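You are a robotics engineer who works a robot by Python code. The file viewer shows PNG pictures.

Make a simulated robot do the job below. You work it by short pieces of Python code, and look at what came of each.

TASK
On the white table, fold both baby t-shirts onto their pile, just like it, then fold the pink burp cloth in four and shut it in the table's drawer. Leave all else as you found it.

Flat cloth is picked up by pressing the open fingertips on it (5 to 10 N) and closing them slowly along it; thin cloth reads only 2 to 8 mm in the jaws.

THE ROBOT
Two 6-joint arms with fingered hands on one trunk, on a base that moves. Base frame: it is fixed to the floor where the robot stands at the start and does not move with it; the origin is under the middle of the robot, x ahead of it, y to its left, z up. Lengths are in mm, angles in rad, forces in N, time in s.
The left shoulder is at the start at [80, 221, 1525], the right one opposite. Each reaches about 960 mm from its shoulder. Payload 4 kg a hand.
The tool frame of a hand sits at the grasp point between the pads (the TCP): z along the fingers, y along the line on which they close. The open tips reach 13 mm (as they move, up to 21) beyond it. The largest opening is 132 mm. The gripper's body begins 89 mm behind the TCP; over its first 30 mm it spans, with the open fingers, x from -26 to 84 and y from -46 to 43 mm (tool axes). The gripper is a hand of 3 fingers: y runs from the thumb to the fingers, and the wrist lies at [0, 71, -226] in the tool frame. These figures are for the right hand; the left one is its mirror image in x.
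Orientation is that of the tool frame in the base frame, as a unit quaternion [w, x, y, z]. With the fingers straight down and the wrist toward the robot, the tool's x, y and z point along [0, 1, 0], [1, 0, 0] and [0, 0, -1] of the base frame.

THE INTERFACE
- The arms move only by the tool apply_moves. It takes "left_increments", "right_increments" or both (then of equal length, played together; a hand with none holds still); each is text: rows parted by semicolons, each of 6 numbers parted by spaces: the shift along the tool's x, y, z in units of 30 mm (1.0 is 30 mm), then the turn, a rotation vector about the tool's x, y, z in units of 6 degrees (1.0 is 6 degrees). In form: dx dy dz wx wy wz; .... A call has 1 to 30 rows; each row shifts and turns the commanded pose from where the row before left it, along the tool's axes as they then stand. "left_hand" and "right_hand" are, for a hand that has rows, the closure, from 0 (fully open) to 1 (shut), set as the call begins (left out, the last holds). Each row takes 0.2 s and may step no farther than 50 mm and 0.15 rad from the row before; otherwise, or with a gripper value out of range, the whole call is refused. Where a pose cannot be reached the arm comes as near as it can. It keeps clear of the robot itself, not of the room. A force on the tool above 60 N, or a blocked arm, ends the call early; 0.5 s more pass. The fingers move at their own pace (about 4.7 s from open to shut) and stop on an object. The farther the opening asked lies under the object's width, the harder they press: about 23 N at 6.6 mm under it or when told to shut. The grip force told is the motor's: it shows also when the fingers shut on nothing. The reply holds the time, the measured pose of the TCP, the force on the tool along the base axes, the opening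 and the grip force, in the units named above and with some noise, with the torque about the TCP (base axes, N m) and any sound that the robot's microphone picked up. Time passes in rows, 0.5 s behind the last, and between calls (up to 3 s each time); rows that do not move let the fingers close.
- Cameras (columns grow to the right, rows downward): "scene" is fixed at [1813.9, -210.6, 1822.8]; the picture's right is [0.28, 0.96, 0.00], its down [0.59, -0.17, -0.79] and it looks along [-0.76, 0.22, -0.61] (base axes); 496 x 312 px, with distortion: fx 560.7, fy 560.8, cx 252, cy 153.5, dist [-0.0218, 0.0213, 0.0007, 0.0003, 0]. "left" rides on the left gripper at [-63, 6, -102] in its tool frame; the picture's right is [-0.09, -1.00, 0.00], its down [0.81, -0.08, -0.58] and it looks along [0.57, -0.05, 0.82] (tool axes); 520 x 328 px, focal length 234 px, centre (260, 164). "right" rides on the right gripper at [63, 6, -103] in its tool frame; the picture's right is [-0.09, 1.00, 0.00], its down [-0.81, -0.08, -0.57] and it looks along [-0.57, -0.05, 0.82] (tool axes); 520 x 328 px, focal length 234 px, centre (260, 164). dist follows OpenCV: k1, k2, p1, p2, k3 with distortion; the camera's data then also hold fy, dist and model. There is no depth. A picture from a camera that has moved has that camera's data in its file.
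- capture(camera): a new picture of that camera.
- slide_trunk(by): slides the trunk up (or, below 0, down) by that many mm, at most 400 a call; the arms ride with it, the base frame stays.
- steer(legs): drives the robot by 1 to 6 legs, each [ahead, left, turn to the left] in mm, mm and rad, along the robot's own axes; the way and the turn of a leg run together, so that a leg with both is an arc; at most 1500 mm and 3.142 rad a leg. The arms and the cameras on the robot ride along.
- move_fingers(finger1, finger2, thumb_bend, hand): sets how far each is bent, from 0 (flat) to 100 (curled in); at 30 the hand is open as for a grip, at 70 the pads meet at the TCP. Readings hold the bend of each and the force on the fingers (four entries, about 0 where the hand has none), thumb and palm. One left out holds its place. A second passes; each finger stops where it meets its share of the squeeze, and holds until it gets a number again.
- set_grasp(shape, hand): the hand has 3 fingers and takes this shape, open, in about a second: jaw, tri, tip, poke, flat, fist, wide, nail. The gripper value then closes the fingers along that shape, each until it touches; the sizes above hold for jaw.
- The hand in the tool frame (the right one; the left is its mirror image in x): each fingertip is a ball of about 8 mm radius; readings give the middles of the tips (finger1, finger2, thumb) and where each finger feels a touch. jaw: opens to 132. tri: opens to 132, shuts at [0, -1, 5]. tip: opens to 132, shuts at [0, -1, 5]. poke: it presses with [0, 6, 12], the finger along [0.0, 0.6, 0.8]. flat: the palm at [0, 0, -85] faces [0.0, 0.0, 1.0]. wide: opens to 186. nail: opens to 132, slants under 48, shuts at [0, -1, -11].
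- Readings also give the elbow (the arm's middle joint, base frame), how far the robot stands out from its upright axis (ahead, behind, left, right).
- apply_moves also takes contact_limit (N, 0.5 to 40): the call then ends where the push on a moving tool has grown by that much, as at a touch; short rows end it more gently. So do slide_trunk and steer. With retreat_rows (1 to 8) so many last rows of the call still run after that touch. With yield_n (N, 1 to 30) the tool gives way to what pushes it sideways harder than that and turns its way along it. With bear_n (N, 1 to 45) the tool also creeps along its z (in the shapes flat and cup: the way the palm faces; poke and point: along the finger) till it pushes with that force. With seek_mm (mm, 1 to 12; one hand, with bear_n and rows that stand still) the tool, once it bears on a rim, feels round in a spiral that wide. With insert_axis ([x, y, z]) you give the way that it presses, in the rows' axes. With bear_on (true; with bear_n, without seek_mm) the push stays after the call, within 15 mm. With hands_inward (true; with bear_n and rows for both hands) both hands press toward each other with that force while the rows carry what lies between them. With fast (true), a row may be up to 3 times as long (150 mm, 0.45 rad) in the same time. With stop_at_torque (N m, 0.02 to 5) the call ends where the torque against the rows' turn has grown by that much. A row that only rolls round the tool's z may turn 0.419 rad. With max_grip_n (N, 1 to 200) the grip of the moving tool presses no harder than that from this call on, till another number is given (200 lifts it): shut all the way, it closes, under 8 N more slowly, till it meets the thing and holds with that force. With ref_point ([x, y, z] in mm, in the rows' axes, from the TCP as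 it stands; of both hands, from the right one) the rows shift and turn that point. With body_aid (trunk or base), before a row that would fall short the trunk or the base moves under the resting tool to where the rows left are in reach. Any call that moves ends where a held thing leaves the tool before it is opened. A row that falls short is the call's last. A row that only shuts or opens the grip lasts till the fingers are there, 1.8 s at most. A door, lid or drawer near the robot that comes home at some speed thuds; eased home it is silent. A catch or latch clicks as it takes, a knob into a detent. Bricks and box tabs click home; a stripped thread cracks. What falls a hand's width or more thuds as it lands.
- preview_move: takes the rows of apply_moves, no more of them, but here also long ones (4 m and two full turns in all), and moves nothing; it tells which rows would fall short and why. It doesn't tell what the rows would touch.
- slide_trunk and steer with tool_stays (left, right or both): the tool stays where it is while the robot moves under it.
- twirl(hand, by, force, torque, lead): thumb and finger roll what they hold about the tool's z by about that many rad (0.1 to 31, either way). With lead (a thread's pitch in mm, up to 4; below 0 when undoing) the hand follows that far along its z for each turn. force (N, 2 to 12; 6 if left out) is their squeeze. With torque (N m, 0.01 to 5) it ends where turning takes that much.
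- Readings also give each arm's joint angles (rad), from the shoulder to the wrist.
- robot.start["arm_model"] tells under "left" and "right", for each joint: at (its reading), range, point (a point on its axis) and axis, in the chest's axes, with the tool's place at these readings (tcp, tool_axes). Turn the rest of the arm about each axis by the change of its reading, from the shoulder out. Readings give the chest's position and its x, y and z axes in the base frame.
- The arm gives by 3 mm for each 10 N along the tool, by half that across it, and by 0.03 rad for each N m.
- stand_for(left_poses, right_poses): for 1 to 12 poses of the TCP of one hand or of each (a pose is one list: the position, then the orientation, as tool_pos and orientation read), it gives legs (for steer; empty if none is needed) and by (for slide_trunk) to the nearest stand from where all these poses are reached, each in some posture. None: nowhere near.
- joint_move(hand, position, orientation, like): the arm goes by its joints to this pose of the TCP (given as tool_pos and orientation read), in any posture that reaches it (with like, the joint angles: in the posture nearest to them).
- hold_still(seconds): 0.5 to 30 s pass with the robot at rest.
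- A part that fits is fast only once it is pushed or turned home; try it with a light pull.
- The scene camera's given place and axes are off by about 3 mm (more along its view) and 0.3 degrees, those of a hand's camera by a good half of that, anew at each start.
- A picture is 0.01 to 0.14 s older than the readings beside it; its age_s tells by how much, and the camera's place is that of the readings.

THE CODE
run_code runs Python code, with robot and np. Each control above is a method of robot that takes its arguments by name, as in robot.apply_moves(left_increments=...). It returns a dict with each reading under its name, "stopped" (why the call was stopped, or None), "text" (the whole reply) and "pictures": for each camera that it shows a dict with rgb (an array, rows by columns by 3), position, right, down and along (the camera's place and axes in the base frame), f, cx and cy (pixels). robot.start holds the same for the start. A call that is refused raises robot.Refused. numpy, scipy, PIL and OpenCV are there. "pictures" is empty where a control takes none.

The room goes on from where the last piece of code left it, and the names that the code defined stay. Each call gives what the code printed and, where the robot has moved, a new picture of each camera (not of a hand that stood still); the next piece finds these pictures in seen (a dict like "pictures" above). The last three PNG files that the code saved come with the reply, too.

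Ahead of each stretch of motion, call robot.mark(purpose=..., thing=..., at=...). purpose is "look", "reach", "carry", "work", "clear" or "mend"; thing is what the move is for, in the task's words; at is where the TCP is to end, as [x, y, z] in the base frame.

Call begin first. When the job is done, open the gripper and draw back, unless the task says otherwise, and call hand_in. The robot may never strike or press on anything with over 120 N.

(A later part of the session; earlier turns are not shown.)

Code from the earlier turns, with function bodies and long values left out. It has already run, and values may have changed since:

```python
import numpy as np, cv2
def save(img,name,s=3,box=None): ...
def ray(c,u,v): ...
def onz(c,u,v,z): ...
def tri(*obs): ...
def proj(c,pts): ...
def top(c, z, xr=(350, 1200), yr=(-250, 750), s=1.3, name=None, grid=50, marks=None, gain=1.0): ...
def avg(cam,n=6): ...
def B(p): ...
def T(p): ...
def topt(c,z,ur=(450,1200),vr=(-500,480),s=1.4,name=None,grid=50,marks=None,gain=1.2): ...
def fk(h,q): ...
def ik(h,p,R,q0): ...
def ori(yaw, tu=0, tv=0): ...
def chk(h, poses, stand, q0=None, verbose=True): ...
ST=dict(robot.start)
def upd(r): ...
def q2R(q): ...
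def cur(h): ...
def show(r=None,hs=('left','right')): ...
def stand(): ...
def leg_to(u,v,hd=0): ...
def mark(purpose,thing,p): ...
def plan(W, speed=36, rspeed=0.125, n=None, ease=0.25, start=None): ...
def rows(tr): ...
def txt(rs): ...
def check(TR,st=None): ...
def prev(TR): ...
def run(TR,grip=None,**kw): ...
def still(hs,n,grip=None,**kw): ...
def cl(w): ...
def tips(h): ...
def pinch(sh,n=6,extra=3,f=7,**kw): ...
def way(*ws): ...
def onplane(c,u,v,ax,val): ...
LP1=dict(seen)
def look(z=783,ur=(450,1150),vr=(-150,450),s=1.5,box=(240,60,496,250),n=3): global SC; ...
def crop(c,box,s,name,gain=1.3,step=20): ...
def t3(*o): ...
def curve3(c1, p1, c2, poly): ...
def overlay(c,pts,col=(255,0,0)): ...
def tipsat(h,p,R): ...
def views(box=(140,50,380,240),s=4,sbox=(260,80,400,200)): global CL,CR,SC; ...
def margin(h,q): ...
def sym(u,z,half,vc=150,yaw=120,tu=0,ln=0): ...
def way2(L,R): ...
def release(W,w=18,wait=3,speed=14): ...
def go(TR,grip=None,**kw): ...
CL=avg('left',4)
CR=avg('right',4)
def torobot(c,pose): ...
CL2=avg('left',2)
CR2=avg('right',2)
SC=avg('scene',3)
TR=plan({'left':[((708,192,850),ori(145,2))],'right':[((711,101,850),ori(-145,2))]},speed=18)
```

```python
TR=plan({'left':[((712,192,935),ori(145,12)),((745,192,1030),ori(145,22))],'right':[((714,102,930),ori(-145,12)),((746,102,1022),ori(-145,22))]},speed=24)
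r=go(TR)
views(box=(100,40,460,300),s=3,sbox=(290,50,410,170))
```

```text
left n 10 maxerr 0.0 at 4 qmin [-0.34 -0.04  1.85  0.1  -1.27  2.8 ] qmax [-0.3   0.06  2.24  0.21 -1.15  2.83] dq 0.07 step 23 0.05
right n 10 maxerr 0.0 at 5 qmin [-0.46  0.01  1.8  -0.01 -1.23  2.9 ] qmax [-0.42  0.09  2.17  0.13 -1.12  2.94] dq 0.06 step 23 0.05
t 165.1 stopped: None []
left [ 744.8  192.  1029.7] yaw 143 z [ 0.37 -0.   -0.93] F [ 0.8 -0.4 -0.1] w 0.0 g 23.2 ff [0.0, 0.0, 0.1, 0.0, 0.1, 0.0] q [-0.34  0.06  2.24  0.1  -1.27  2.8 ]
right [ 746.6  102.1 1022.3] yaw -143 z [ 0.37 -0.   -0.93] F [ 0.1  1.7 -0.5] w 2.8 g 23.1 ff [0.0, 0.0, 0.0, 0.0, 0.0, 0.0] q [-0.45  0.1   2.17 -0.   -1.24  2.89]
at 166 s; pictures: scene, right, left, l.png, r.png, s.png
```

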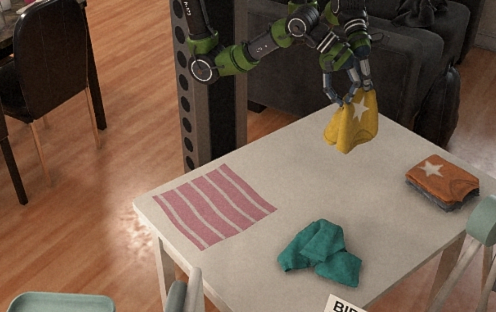

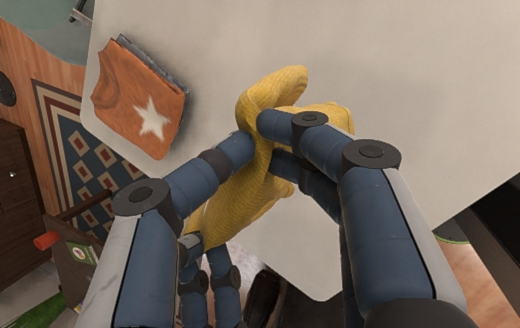

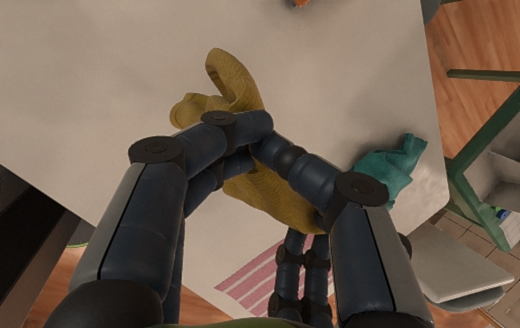

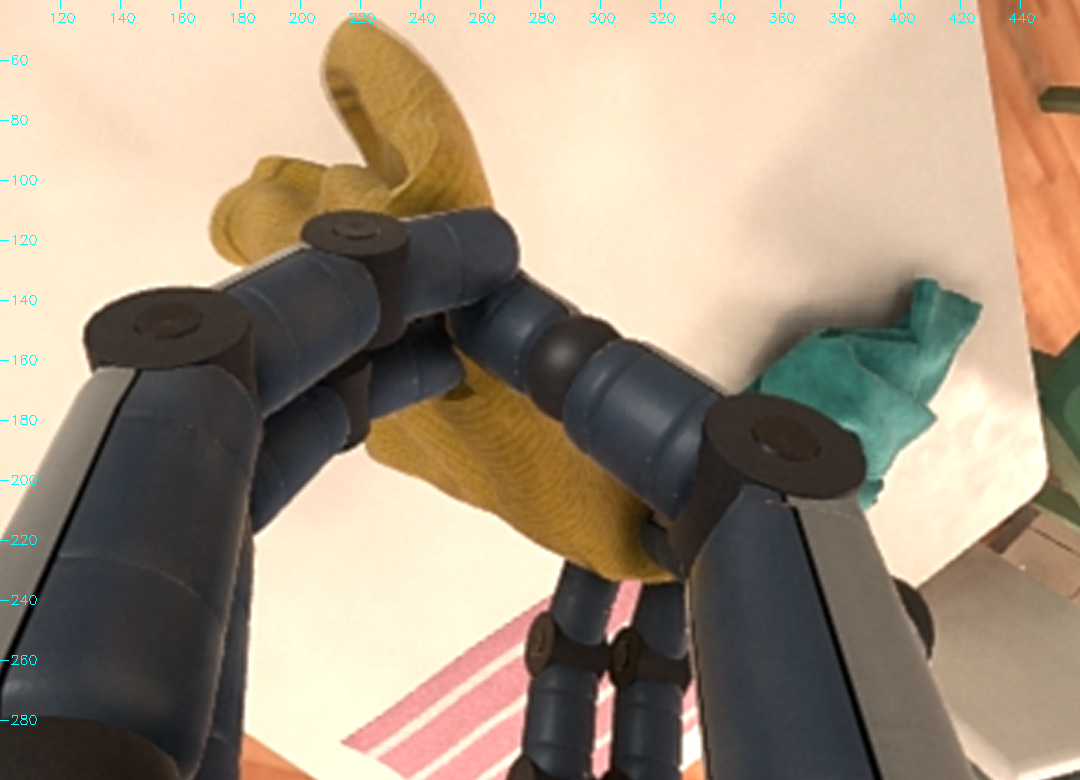

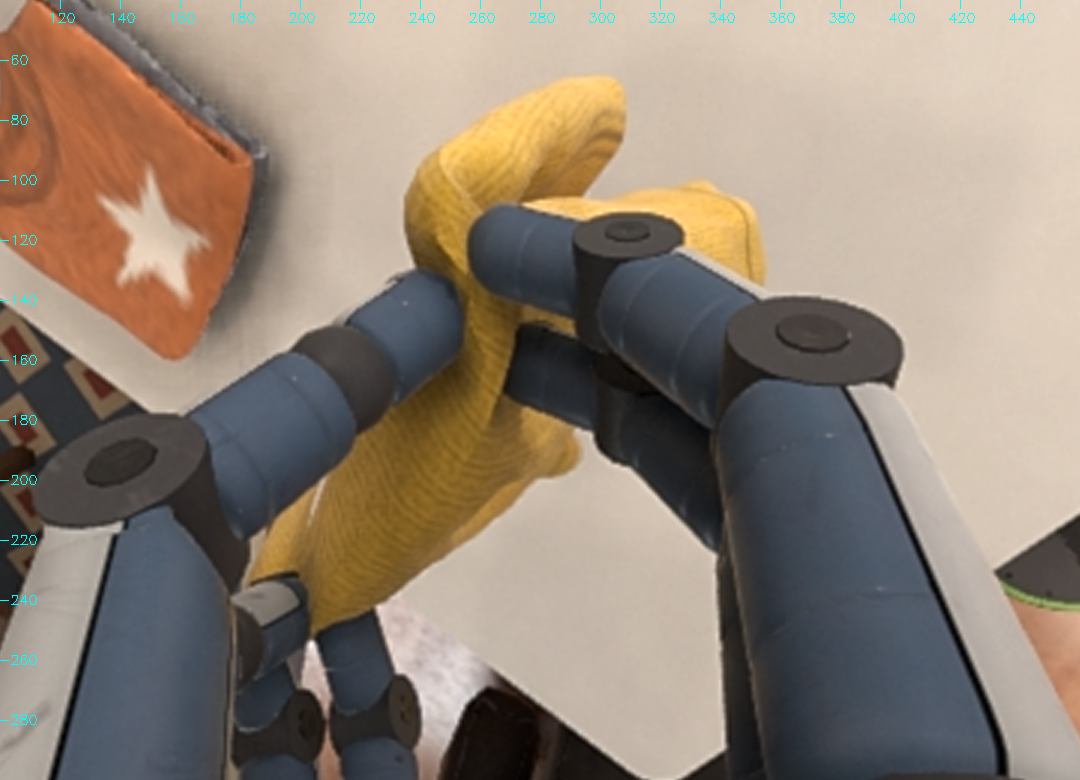

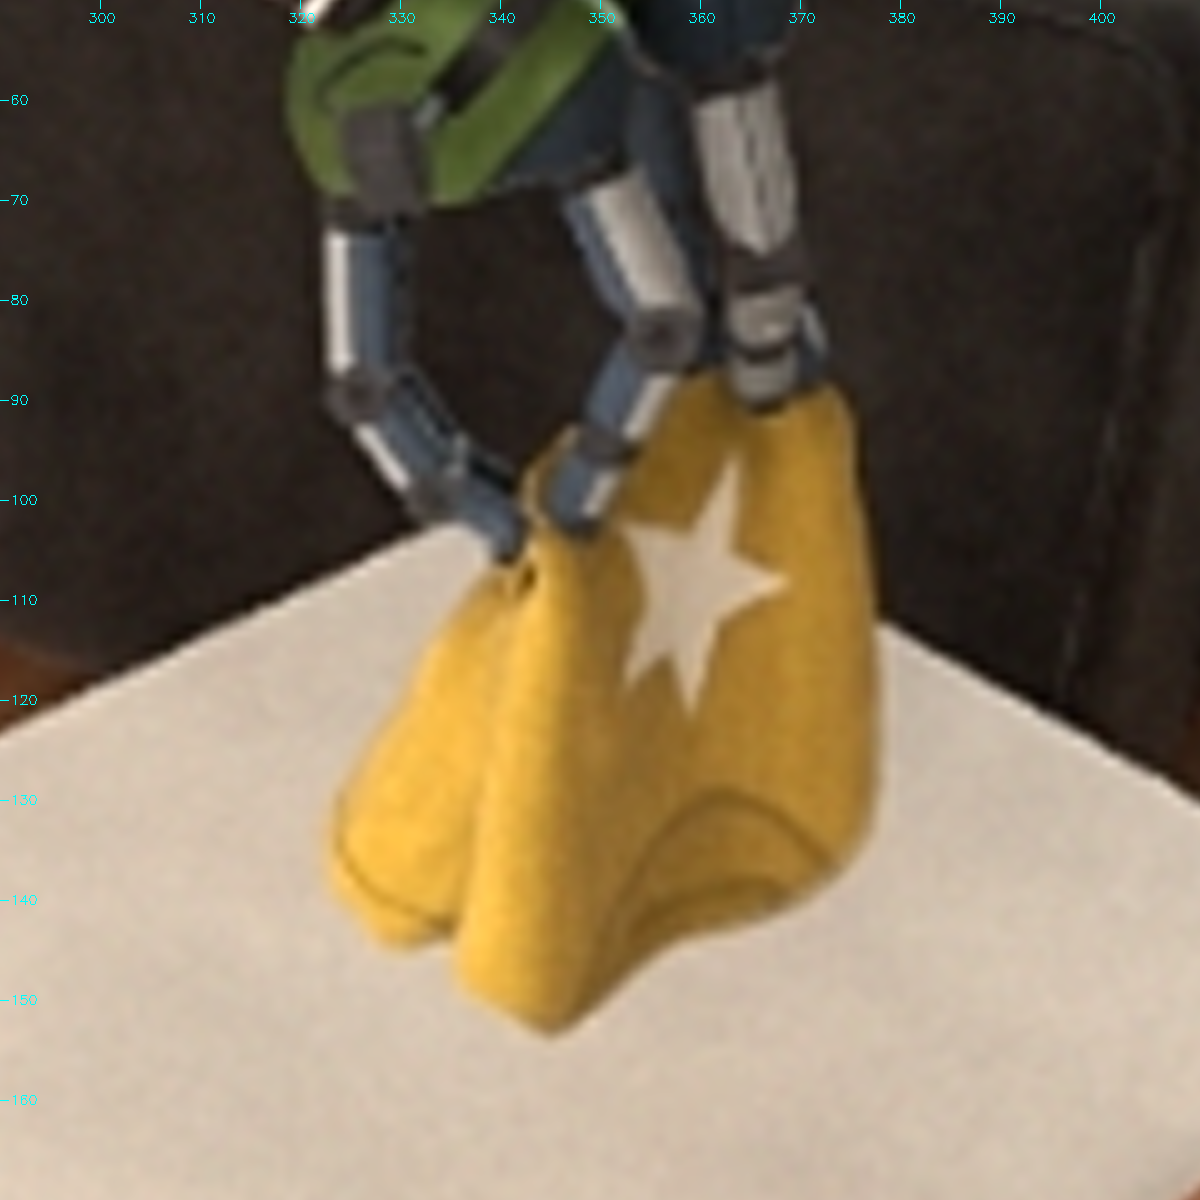

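```python
crop(LP1['right'],(70,0,230,110),7,'r.png',1.2,step=10);crop(LP1['left'],(270,0,400,80),8,'l.png',1.7,step=10);crop(SC,(430,170,496,290),9,'s.png',step=10)
for nm,o in [('R shoulder',[(CR,305,70),(SC,343,152)]),('L shoulder',[(CL,214,54),(SC,377,131)]),('hem R',[(CR,352,115),(SC,324,137)])]: print(nm,t3(*o))
```

```text
R shoulder (array([772.,  82., 866.]), [8.2, 8.2])
L shoulder (array([775., 230., 875.]), [1.2, 1.2])
hem R (array([702.,  84., 878.]), [1.5, 1.5])
at 166 s; pictures: r.png, l.png, s.png
```

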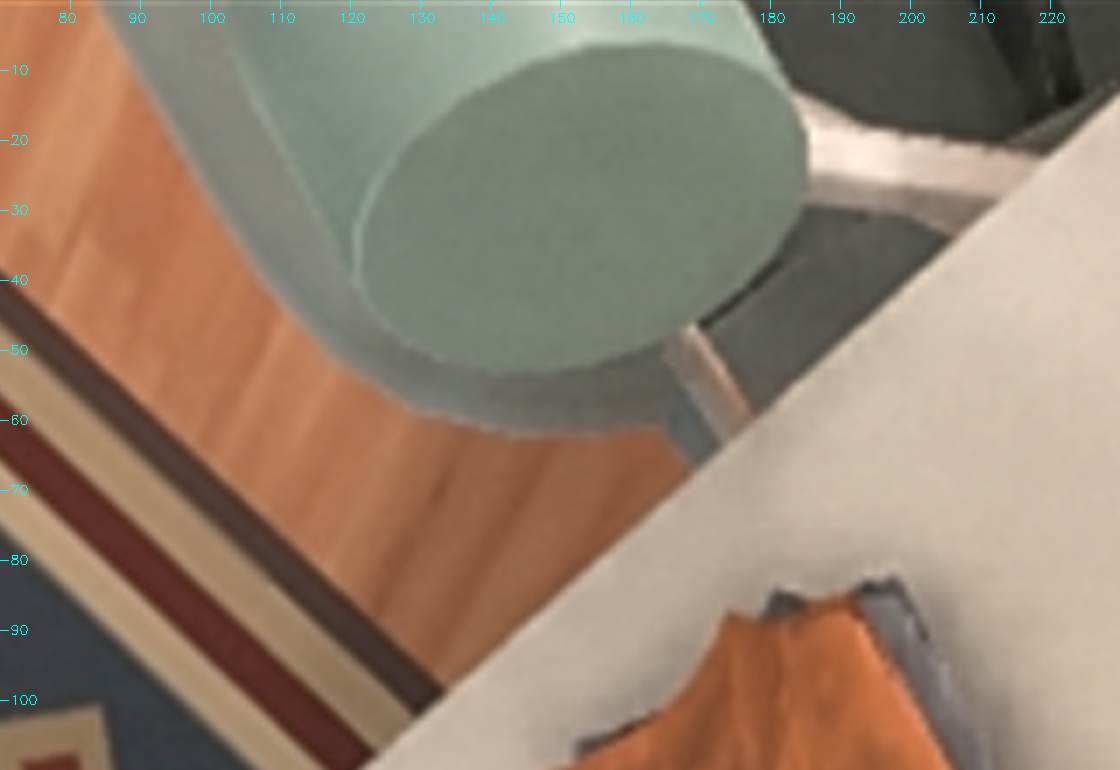

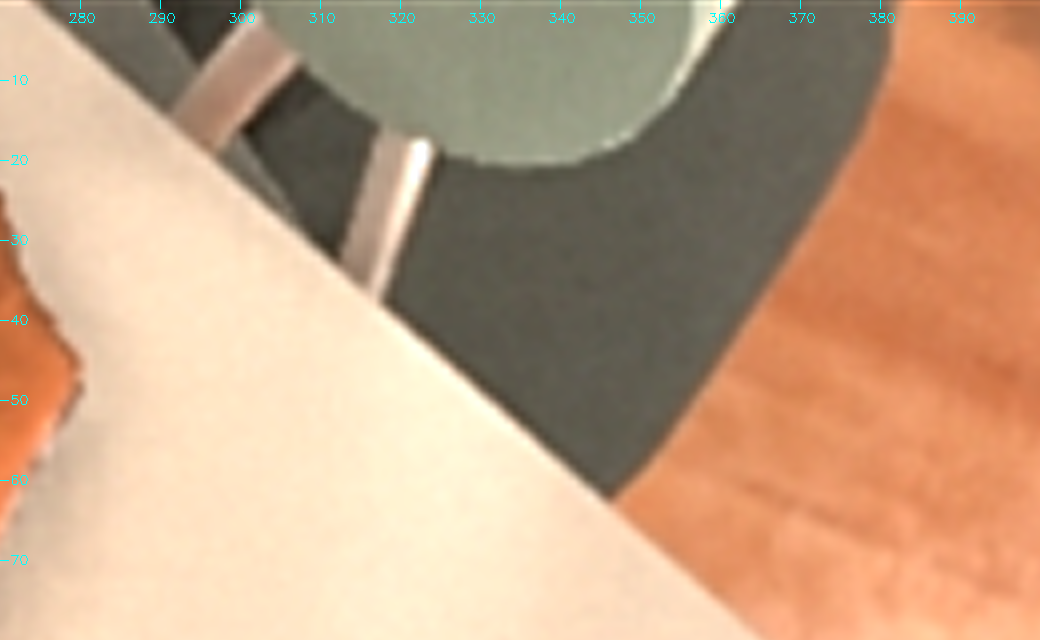

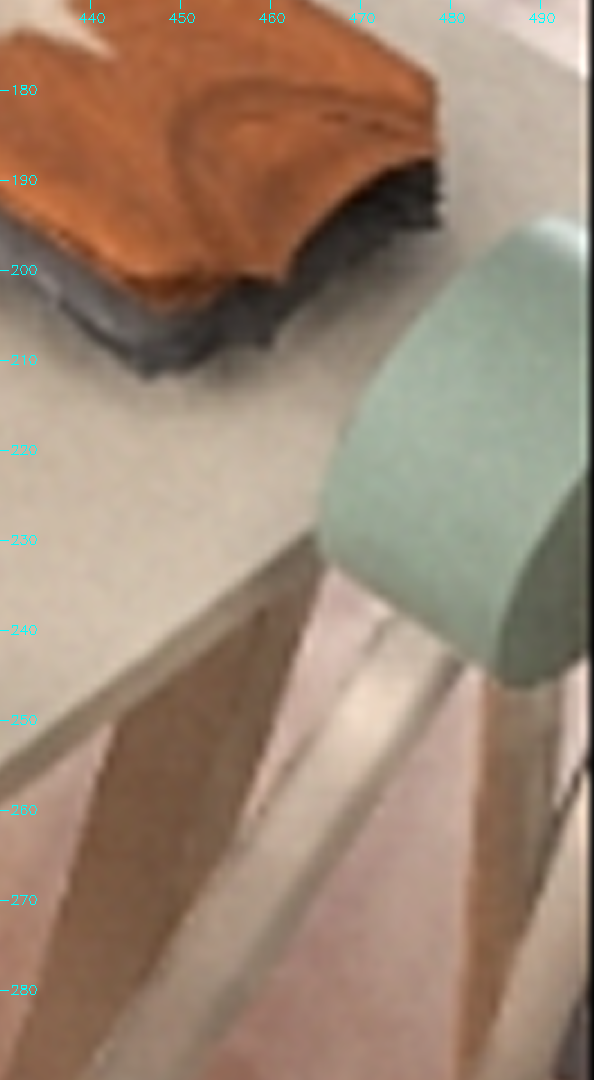

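```python
show();print(stand())
CL=avg('left',3);CR=avg('right',3);SC=avg('scene',4)
crop(CL,(0,0,520,328),2.4,'l.png',1.6);crop(CR,(0,0,520,328),2.4,'r.png',1.2);crop(SC,(180,20,496,280),4,'s.png',step=20)
```

```text
left [ 744.8  192.  1029.7] yaw 143 z [ 0.37 -0.   -0.93] F [ 0.8 -0.4 -0.1] w 0.0 g 23.2 ff [0.0, 0.0, 0.1, 0.0, 0.1, 0.0] q [-0.34  0.06  2.24  0.1  -1.27  2.8 ]
right [ 746.6  102.1 1022.3] yaw -143 z [ 0.37 -0.   -0.93] F [ 0.1  1.7 -0.5] w 2.8 g 23.1 ff [0.0, 0.0, 0.0, 0.0, 0.0, 0.0] q [-0.45  0.1   2.17 -0.   -1.24  2.89]
(np.float64(200.8940578141818), np.float64(124.38978066928242), 1390.2, np.float64(-0.040054430871728476))
at 167 s; pictures: l.png, r.png, s.png
```

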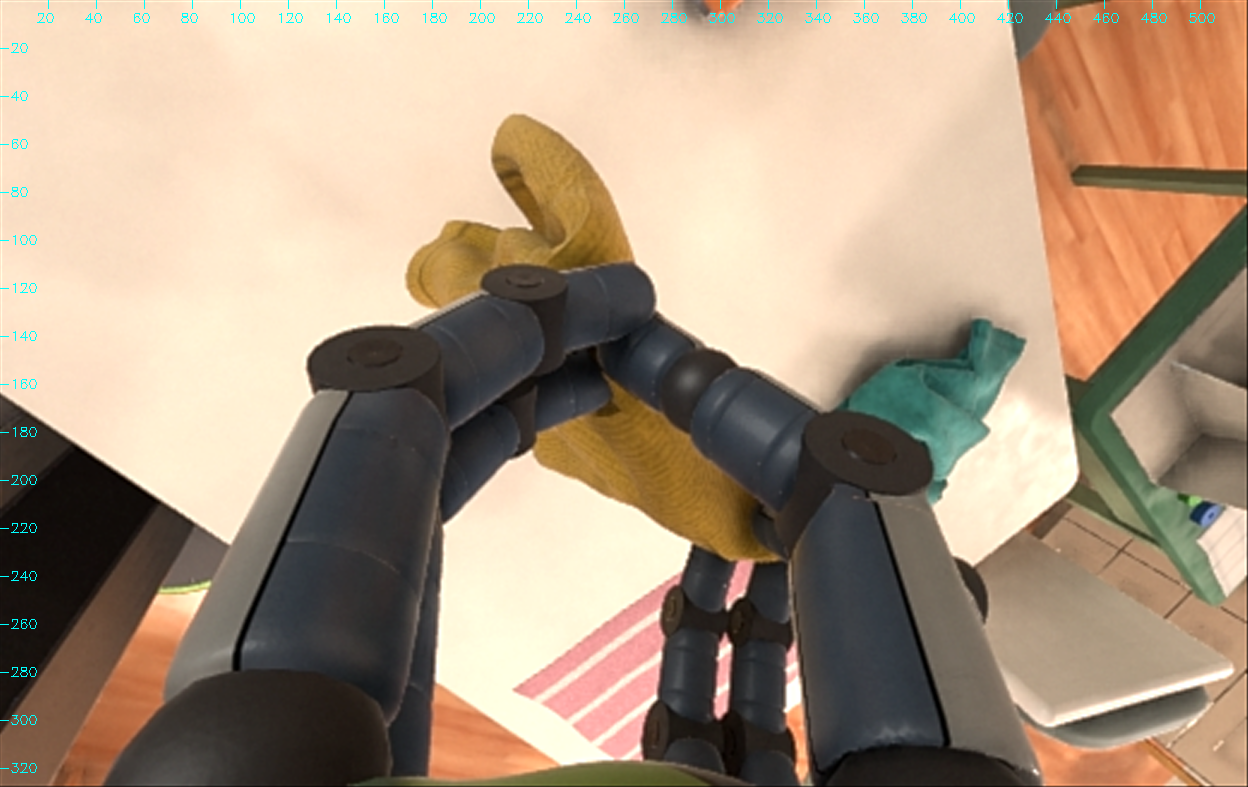

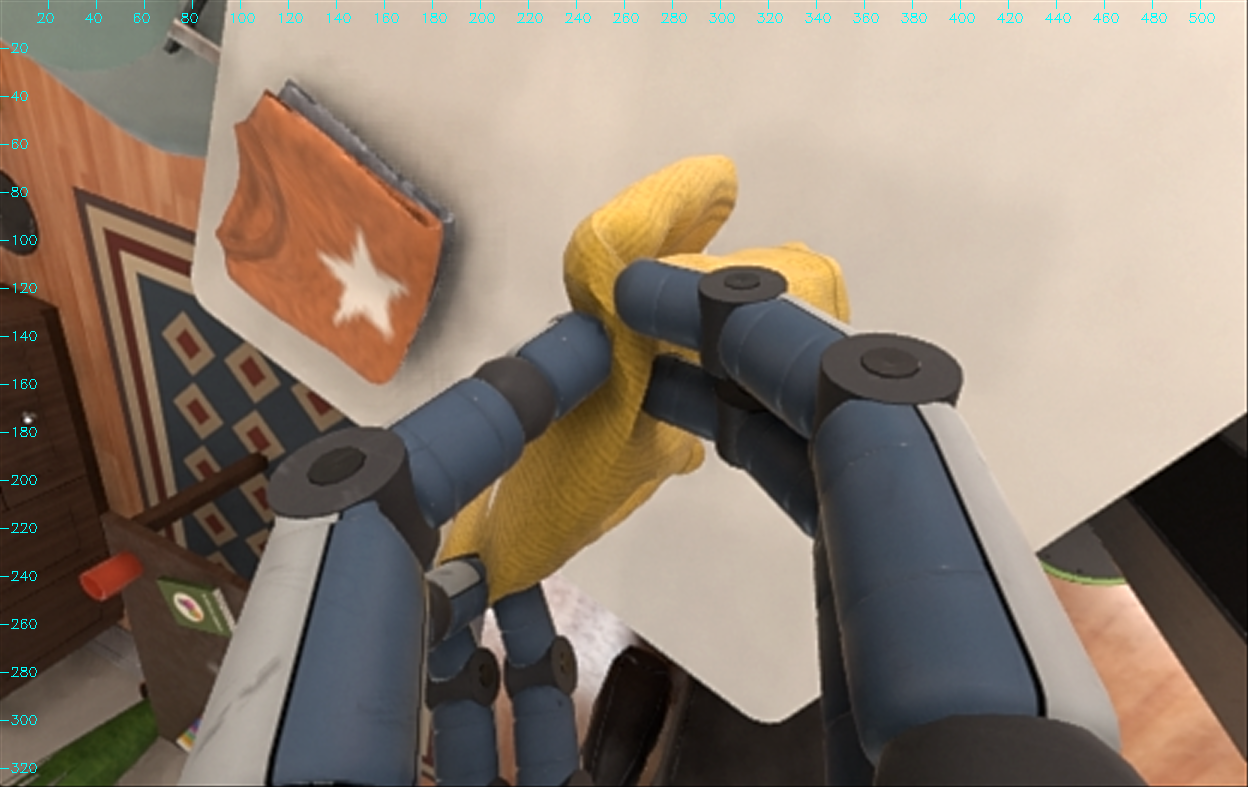

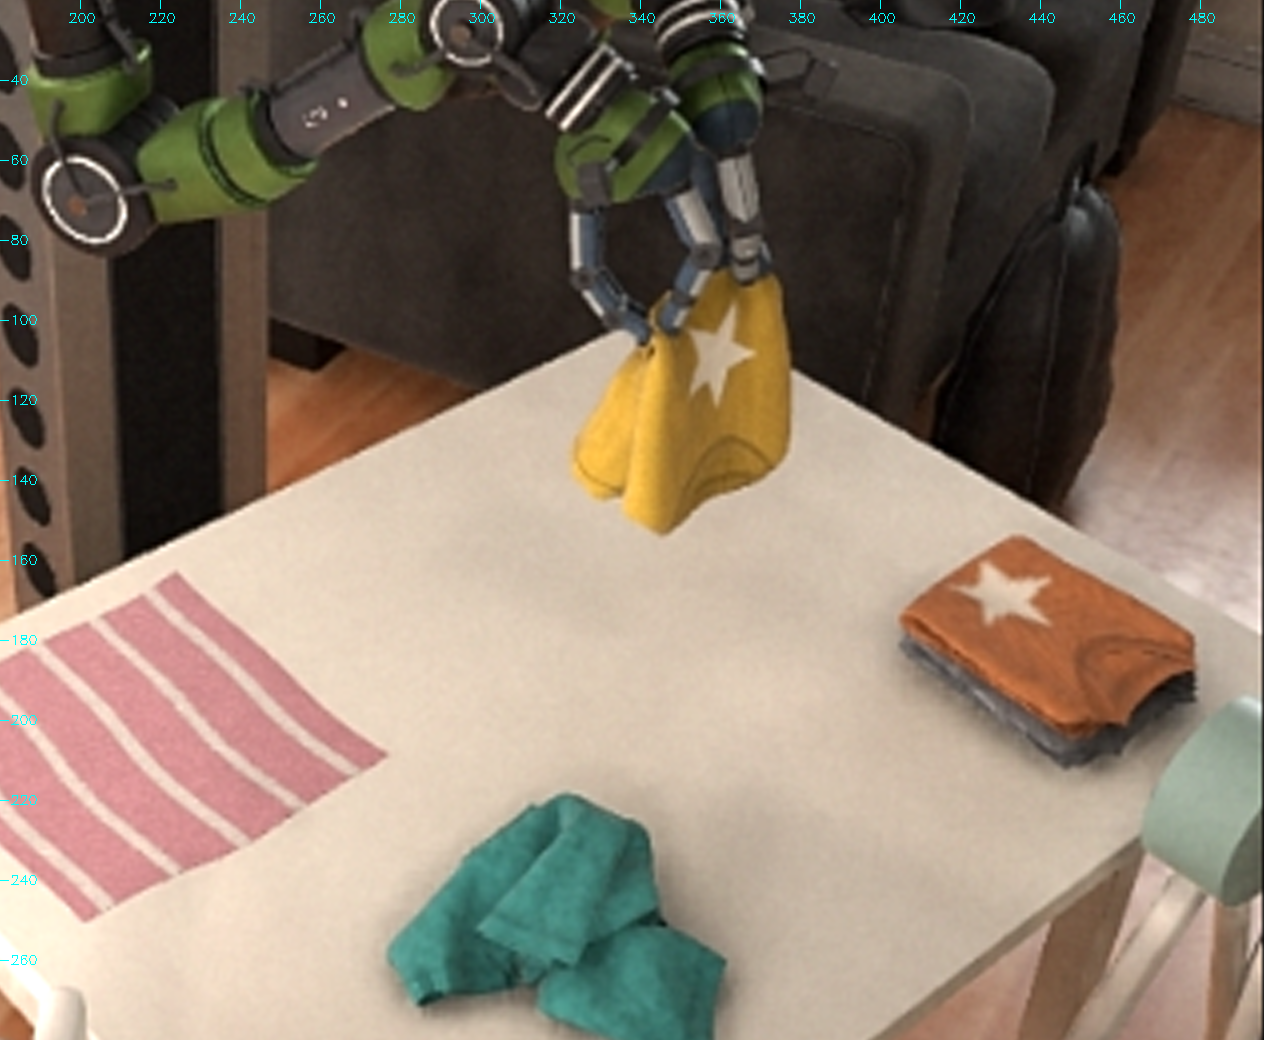

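```python
print(t3((LP1['right'],167,47),(LP1['left'],321,17)))
for z in (700,750,800,850,900,950):
    print(z,T(onz(LP1['right'],153,30,z)).round(),T(onz(SC,490,220,z)).round(),T(onz(SC,466,221,z)).round(),T(onz(SC,492,195,z)).round())
crop(LP1['right'],(80,0,260,120),6,'r.png',1.2);crop(LP1['left'],(240,0,420,120),6,'l.png',1.6);crop(SC,(400,150,496,312),6,'s.png',step=10)
```

```text
(array([1114.,  186.,  864.]), [0.7, 0.7])
700 [1272.  268.  700.] [1120.  357.  700.] [1080.  300.  700.] [1063.  456.  700.]
750 [1235.  245.  750.] [1141.  302.  750.] [1103.  247.  750.] [1086.  396.  750.]
800 [1198.  222.  800.] [1162.  246.  800.] [1126.  194.  800.] [1110.  336.  800.]
850 [1162.  198.  850.] [1183.  191.  850.] [1148.  141.  850.] [1134.  277.  850.]
900 [1125.  175.  900.] [1205.  135.  900.] [1171.   88.  900.] [1158.  217.  900.]
950 [1088.  152.  950.] [1226.   80.  950.] [1194.   35.  950.] [1181.  157.  950.]
at 167 s; pictures: r.png, l.png, s.png
```

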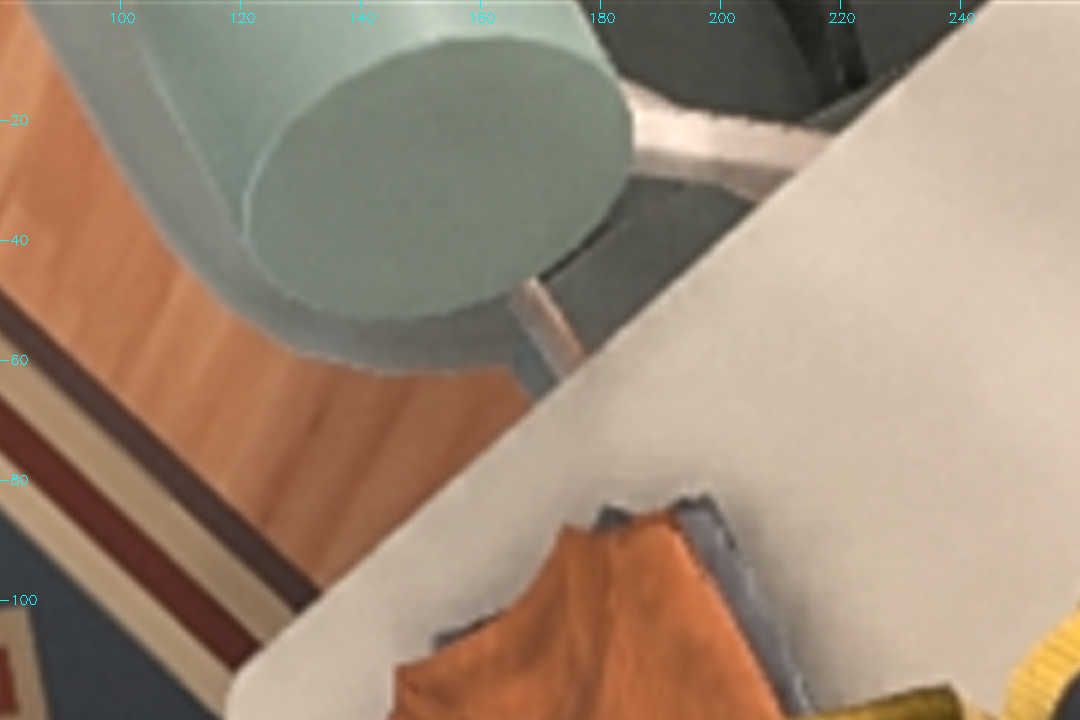

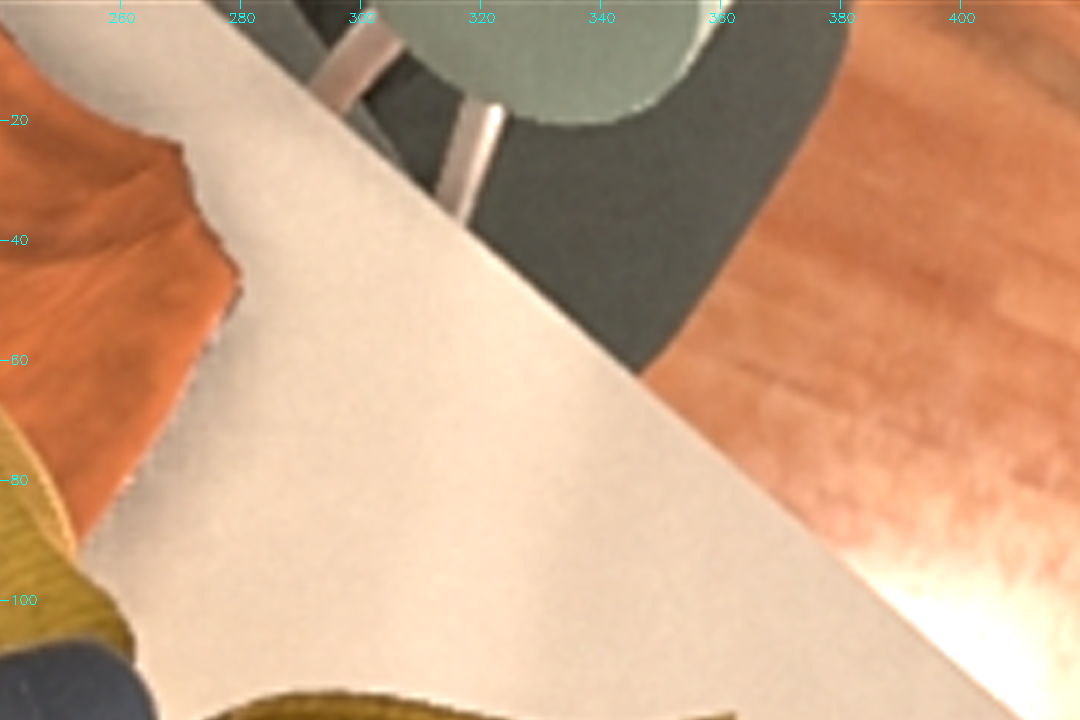

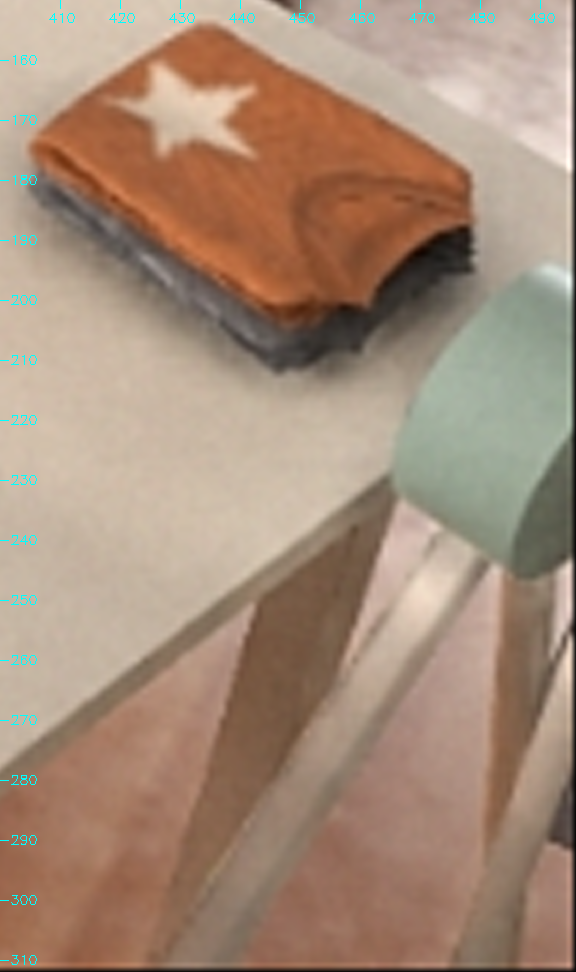

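```python
st=(215,250,1390,0)
for tu in (30,38):
    for h,y,v in (('left',145,321),('right',-145,231)):
        chk(h,[((900,v,1030),ori(y,26)),((1120,v,1010),ori(y,tu)),((1120,v,972),ori(y,tu)),((1000,v,920),ori(y,tu)),((912,v,845),ori(y,tu))],st,ST[h+'_joint angles'])
print(leg_to(215,250))
```

```text
left [ 900  321 1030] [-0.24  0.33  1.83  0.19 -1.08  2.68] err 0.0
left [1120  321 1010] [-0.16  0.93  0.69  0.48 -0.52  2.3 ] err 0.0
left [1120  321  972] [-0.16  0.97  0.5   0.63 -0.4   2.13] err 0.0
left [1000  321  920] [-0.2   0.47  1.24  0.36 -0.6   2.44] err 0.0
left [912 321 845] [-0.24  0.22  1.4   0.35 -0.49  2.44] err 0.0
right [ 900  231 1030] [-0.35  0.37  1.77  0.08 -1.05  2.78] err 0.0
right [1120  231 1010] [-0.24  1.    0.54  0.39 -0.43  2.39] err 0.0
right [1120  231  972] [-0.24  1.11  0.21  0.77 -0.23  2.  ] err 2.1
right [1000  231  920] [-0.3   1.12  0.03  0.42 -0.2   2.36] err 71.8
right [912 231 845] [-0.37  0.96  0.03 -0.2  -0.07  3.  ] err 103.2
left [ 900  321 1030] [-0.24  0.33  1.83  0.19 -1.08  2.68] err 0.0
left [1120  321 1010] [-0.17  0.83  0.81  0.56 -0.42  2.19] err 0.0
left [1120  321  972] [-0.17  0.85  0.66  0.76 -0.32  1.97] err 0.0
left [1000  321  920] [-0.21  0.41  1.27  0.44 -0.44  2.31] err 0.0
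left [912 321 845] [-0.25  0.17  1.39  0.47 -0.31  2.27] err 0.0
right [ 900  231 1030] [-0.35  0.37  1.77  0.08 -1.05  2.78] err 0.0
right [1120  231 1010] [-0.25  0.88  0.71  0.43 -0.34  2.31] err 0.0
right [1120  231  972] [-0.25  0.92  0.51  0.73 -0.21  2.  ] err 0.0
right [1000  231  920] [-0.3   0.45  1.21  0.23 -0.38  2.52] err 0.0
right [912 231 845] [-0.36  0.21  1.33  0.12 -0.26  2.64] err 0.0
[14.062035422235281, 125.61514226017667, 0.0006990816987241244]
at 167 s; pictures: none, as the robot has not moved
```

```python
mark('carry','yellow baby t-shirt onto the pile',(912,321,845))
r=upd(robot.steer(legs=[leg_to(218,250)]));show(r);print(stand())
W=way2([((940,321,1032),ori(145,30)),((1098,321,1012),ori(145,37))],[((940,231,1024),ori(-145,30)),((1098,231,1004),ori(-145,37))])
TR=plan(W,speed=30);go(TR)
CL=avg('left',3);CR=avg('right',3);SC=avg('scene',4)
crop(CL,(0,0,520,328),2.4,'l.png',1.6);crop(CR,(0,0,520,328),2.4,'r.png',1.2);crop(SC,(380,80,496,250),7,'s.png',step=10)
```

```text
t 168.9 stopped: None []
left [ 761.6  322.  1029.6] yaw 143 z [ 0.38 -0.   -0.93] F [ 2.1 -0.7 -0.2] w 0.0 g 22.8 ff [0.1, 0.0, 0.1, 0.0, 0.0, 0.1] q [-0.34  0.06  2.24  0.1  -1.27  2.8 ]
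right [ 764.   231.9 1022.1] yaw -143 z [ 0.37 -0.   -0.93] F [-0.1  1.   0.6] w 2.8 g 23.5 ff [0.1, 0.0, 0.0, 0.0, 0.0, 0.1] q [-0.45  0.1   2.17 -0.   -1.24  2.89]
(np.float64(217.58818080450737), np.float64(252.23267745116812), 1390.2, np.float64(-0.32653332843714034))
left n 14 maxerr 0.0 at 7 qmin [-0.32  0.05  1.    0.11 -1.27  2.32] qmax [-0.17  0.73  2.24  0.44 -0.51  2.8 ] dq 0.14 step 30 0.02
right n 14 maxerr 0.0 at 12 qmin [-0.47  0.1   0.88 -0.01 -1.23  2.42] qmax [-0.26  0.78  2.16  0.33 -0.42  2.9 ] dq 0.14 step 30 0.02
t 173.1 stopped: None []
left [1098.1  319.3 1011.8] yaw 139 z [ 0.6  0.  -0.8] F [2.5 1.1 0.3] w 0.0 g 23.4 ff [0.1, 0.0, 0.1, 0.0, 0.0, 0.1] q [-0.18  0.74  1.01  0.42 -0.51  2.34]
right [1098.8  228.6 1003.8] yaw -139 z [ 0.6  0.  -0.8] F [0.2 1.9 0.6] w 2.8 g 22.5 ff [0.0, 0.0, 0.1, 0.0, 0.0, 0.0] q [-0.25  0.78  0.91  0.35 -0.44  2.41]
at 174 s; pictures: scene, right, left, l.png, r.png, s.png
```

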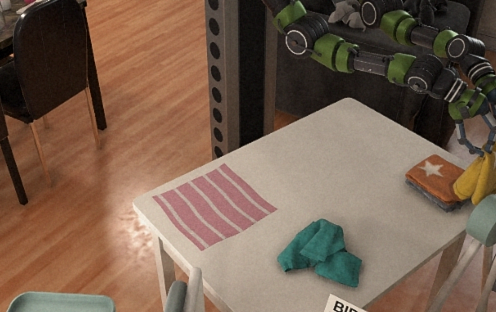

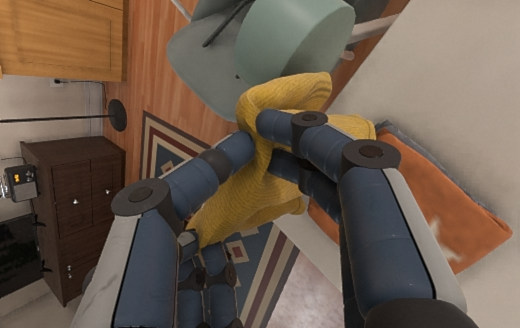

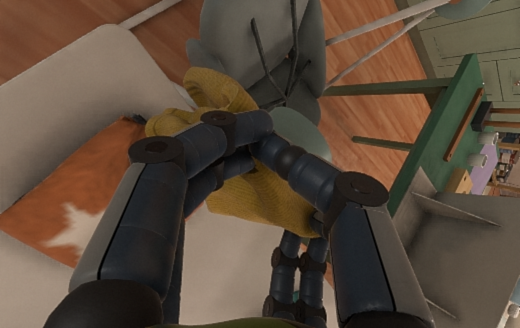

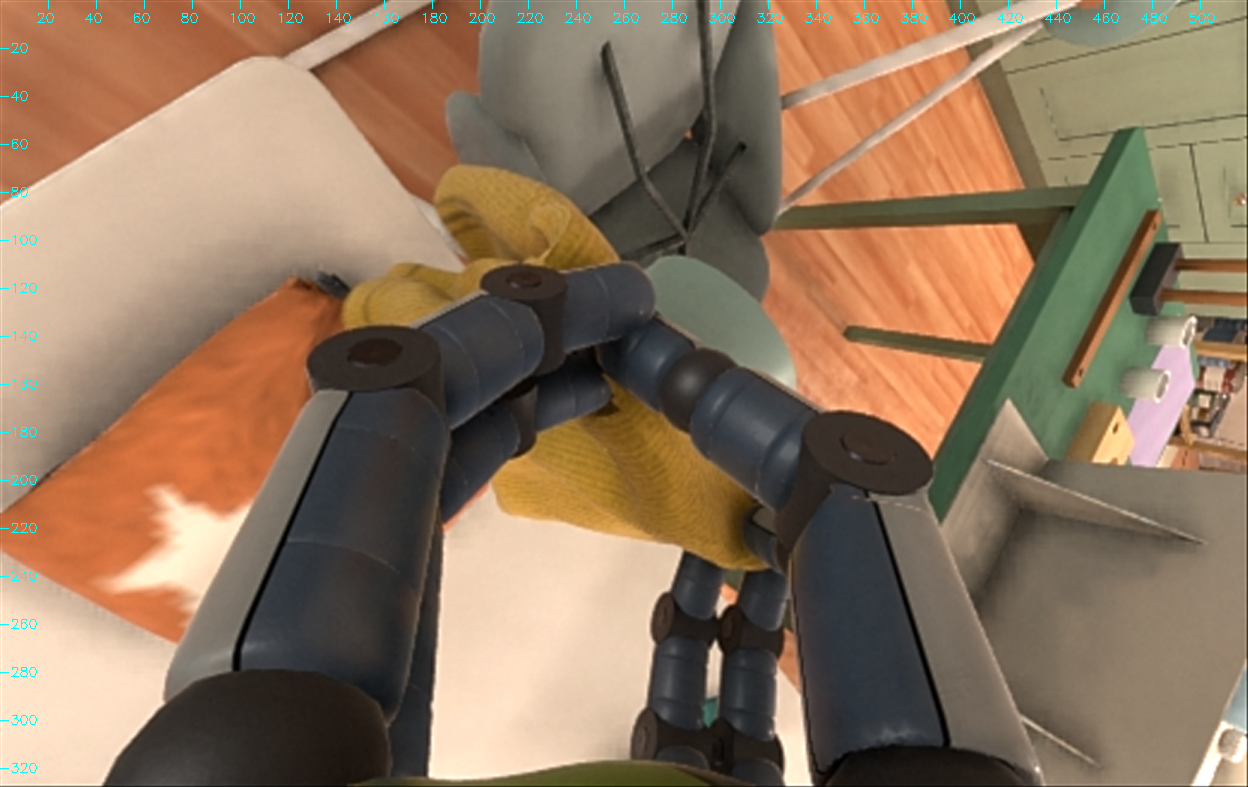

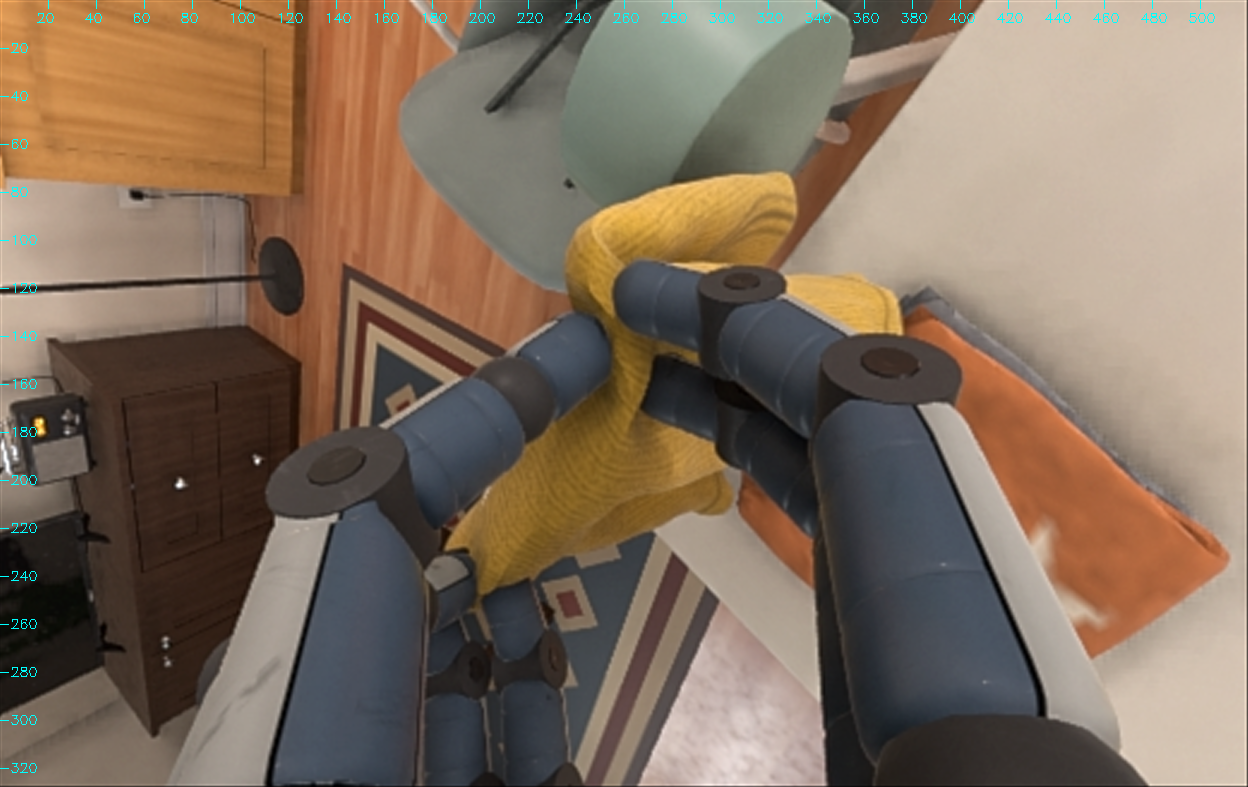

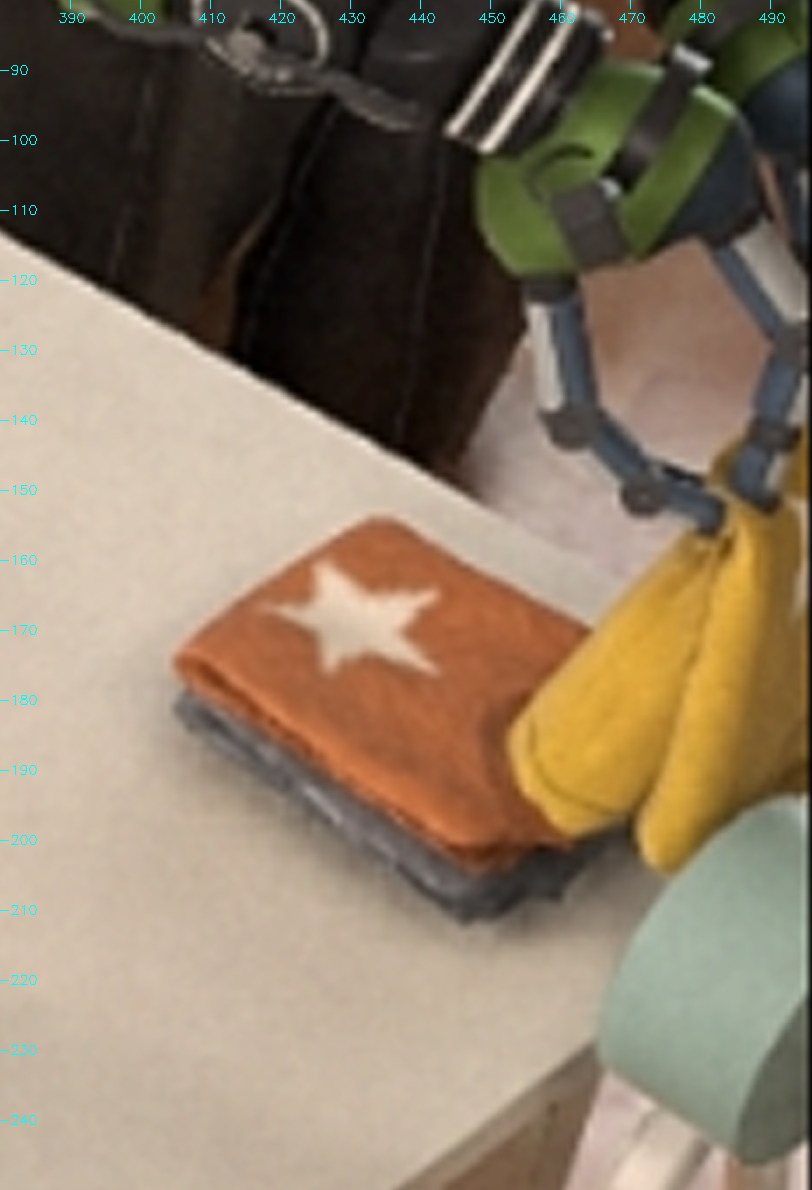

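```python
print('hem R',t3((CR,374,128),(SC,453,186)),t3((CR,357,115),(SC,461,199)))
print('neck R',t3((CR,328,76),(SC,474,204)))
print('L ends',t3((CL,143,130),(CR,300,212)),t3((CL,185,75),(CR,250,226)))
print('hem R2',t3((CL,208,210),(SC,453,186)),t3((CL,208,210),(CR,374,128)))
print('pile',T(onz(CL,122,115,812)).round(),T(onz(CR,510,232,812)).round(),T(onz(CR,380,127,812)).round())
```

```text
hem R (array([1064.,  204.,  872.]), [3.8, 3.8]) (array([1089.,  209.,  842.]), [0.8, 0.8])
neck R (array([1132.,  194.,  864.]), [0.8, 0.8])
L ends (array([1065.,  339.,  850.]), [0.7, 0.7]) (array([1104.,  360.,  915.]), [12.6, 12.6])
hem R2 (array([1054.,  221.,  855.]), [2.1, 2.1]) (array([1062.,  211.,  838.]), [6.5, 6.5])
pile [1061.  359.  812.] [913. 214. 812.] [1065.  209.  812.]
at 174 s; pictures: none, as the robot has not moved
```

```python
P=[(1092,972,37),(1052,958,37),(992,917,37),(944,872,36),(914,840,35)]
W=way2([((u,326,z+d),ori(145,t)) for (u,z,t),d in zip(P,(8,8,7,4,1))],[((u,236,z),ori(-145,t)) for u,z,t in P])
TR=plan(W,speed=16);go(TR)
def allv(sb=(380,80,496,250),s=7):
    global CL,CR,SC
    CL=avg('left',3);CR=avg('right',3);SC=avg('scene',4)
    crop(CL,(0,0,520,328),2.4,'l.png',1.6);crop(CR,(0,0,520,328),2.4,'r.png',1.2);crop(SC,sb,s,'s.png',step=10)
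allv((380,110,496,230),9)
```

```text
left n 21 maxerr 0.0 at 19 qmin [-0.23  0.18  0.96  0.4  -0.51  2.24] qmax [-0.17  0.73  1.4   0.51 -0.37  2.36] dq 0.09 step 17 0.01
right n 21 maxerr 0.0 at 6 qmin [-0.37  0.24  0.81  0.12 -0.42  2.37] qmax [-0.26  0.79  1.31  0.38 -0.32  2.66] dq 0.10 step 17 0.01
t 178.6 stopped: None []
left [913.2 326.  842.5] yaw 140 z [ 0.57 -0.   -0.82] F [2.8 0.8 0.7] w 0.0 g 23.1 ff [0.1, 0.1, 0.0, 0.1, 0.0, 0.0] q [-0.24  0.18  1.4   0.42 -0.38  2.34]
right [913.8 236.2 840. ] yaw -139 z [ 0.57 -0.   -0.82] F [1.2 1.3 1.8] w 2.8 g 23.0 ff [0.0, 0.1, 0.0, 0.0, 0.0, 0.0] q [-0.36  0.24  1.32  0.13 -0.32  2.65]
at 179 s; pictures: scene, right, left, l.png, r.png, s.png
```

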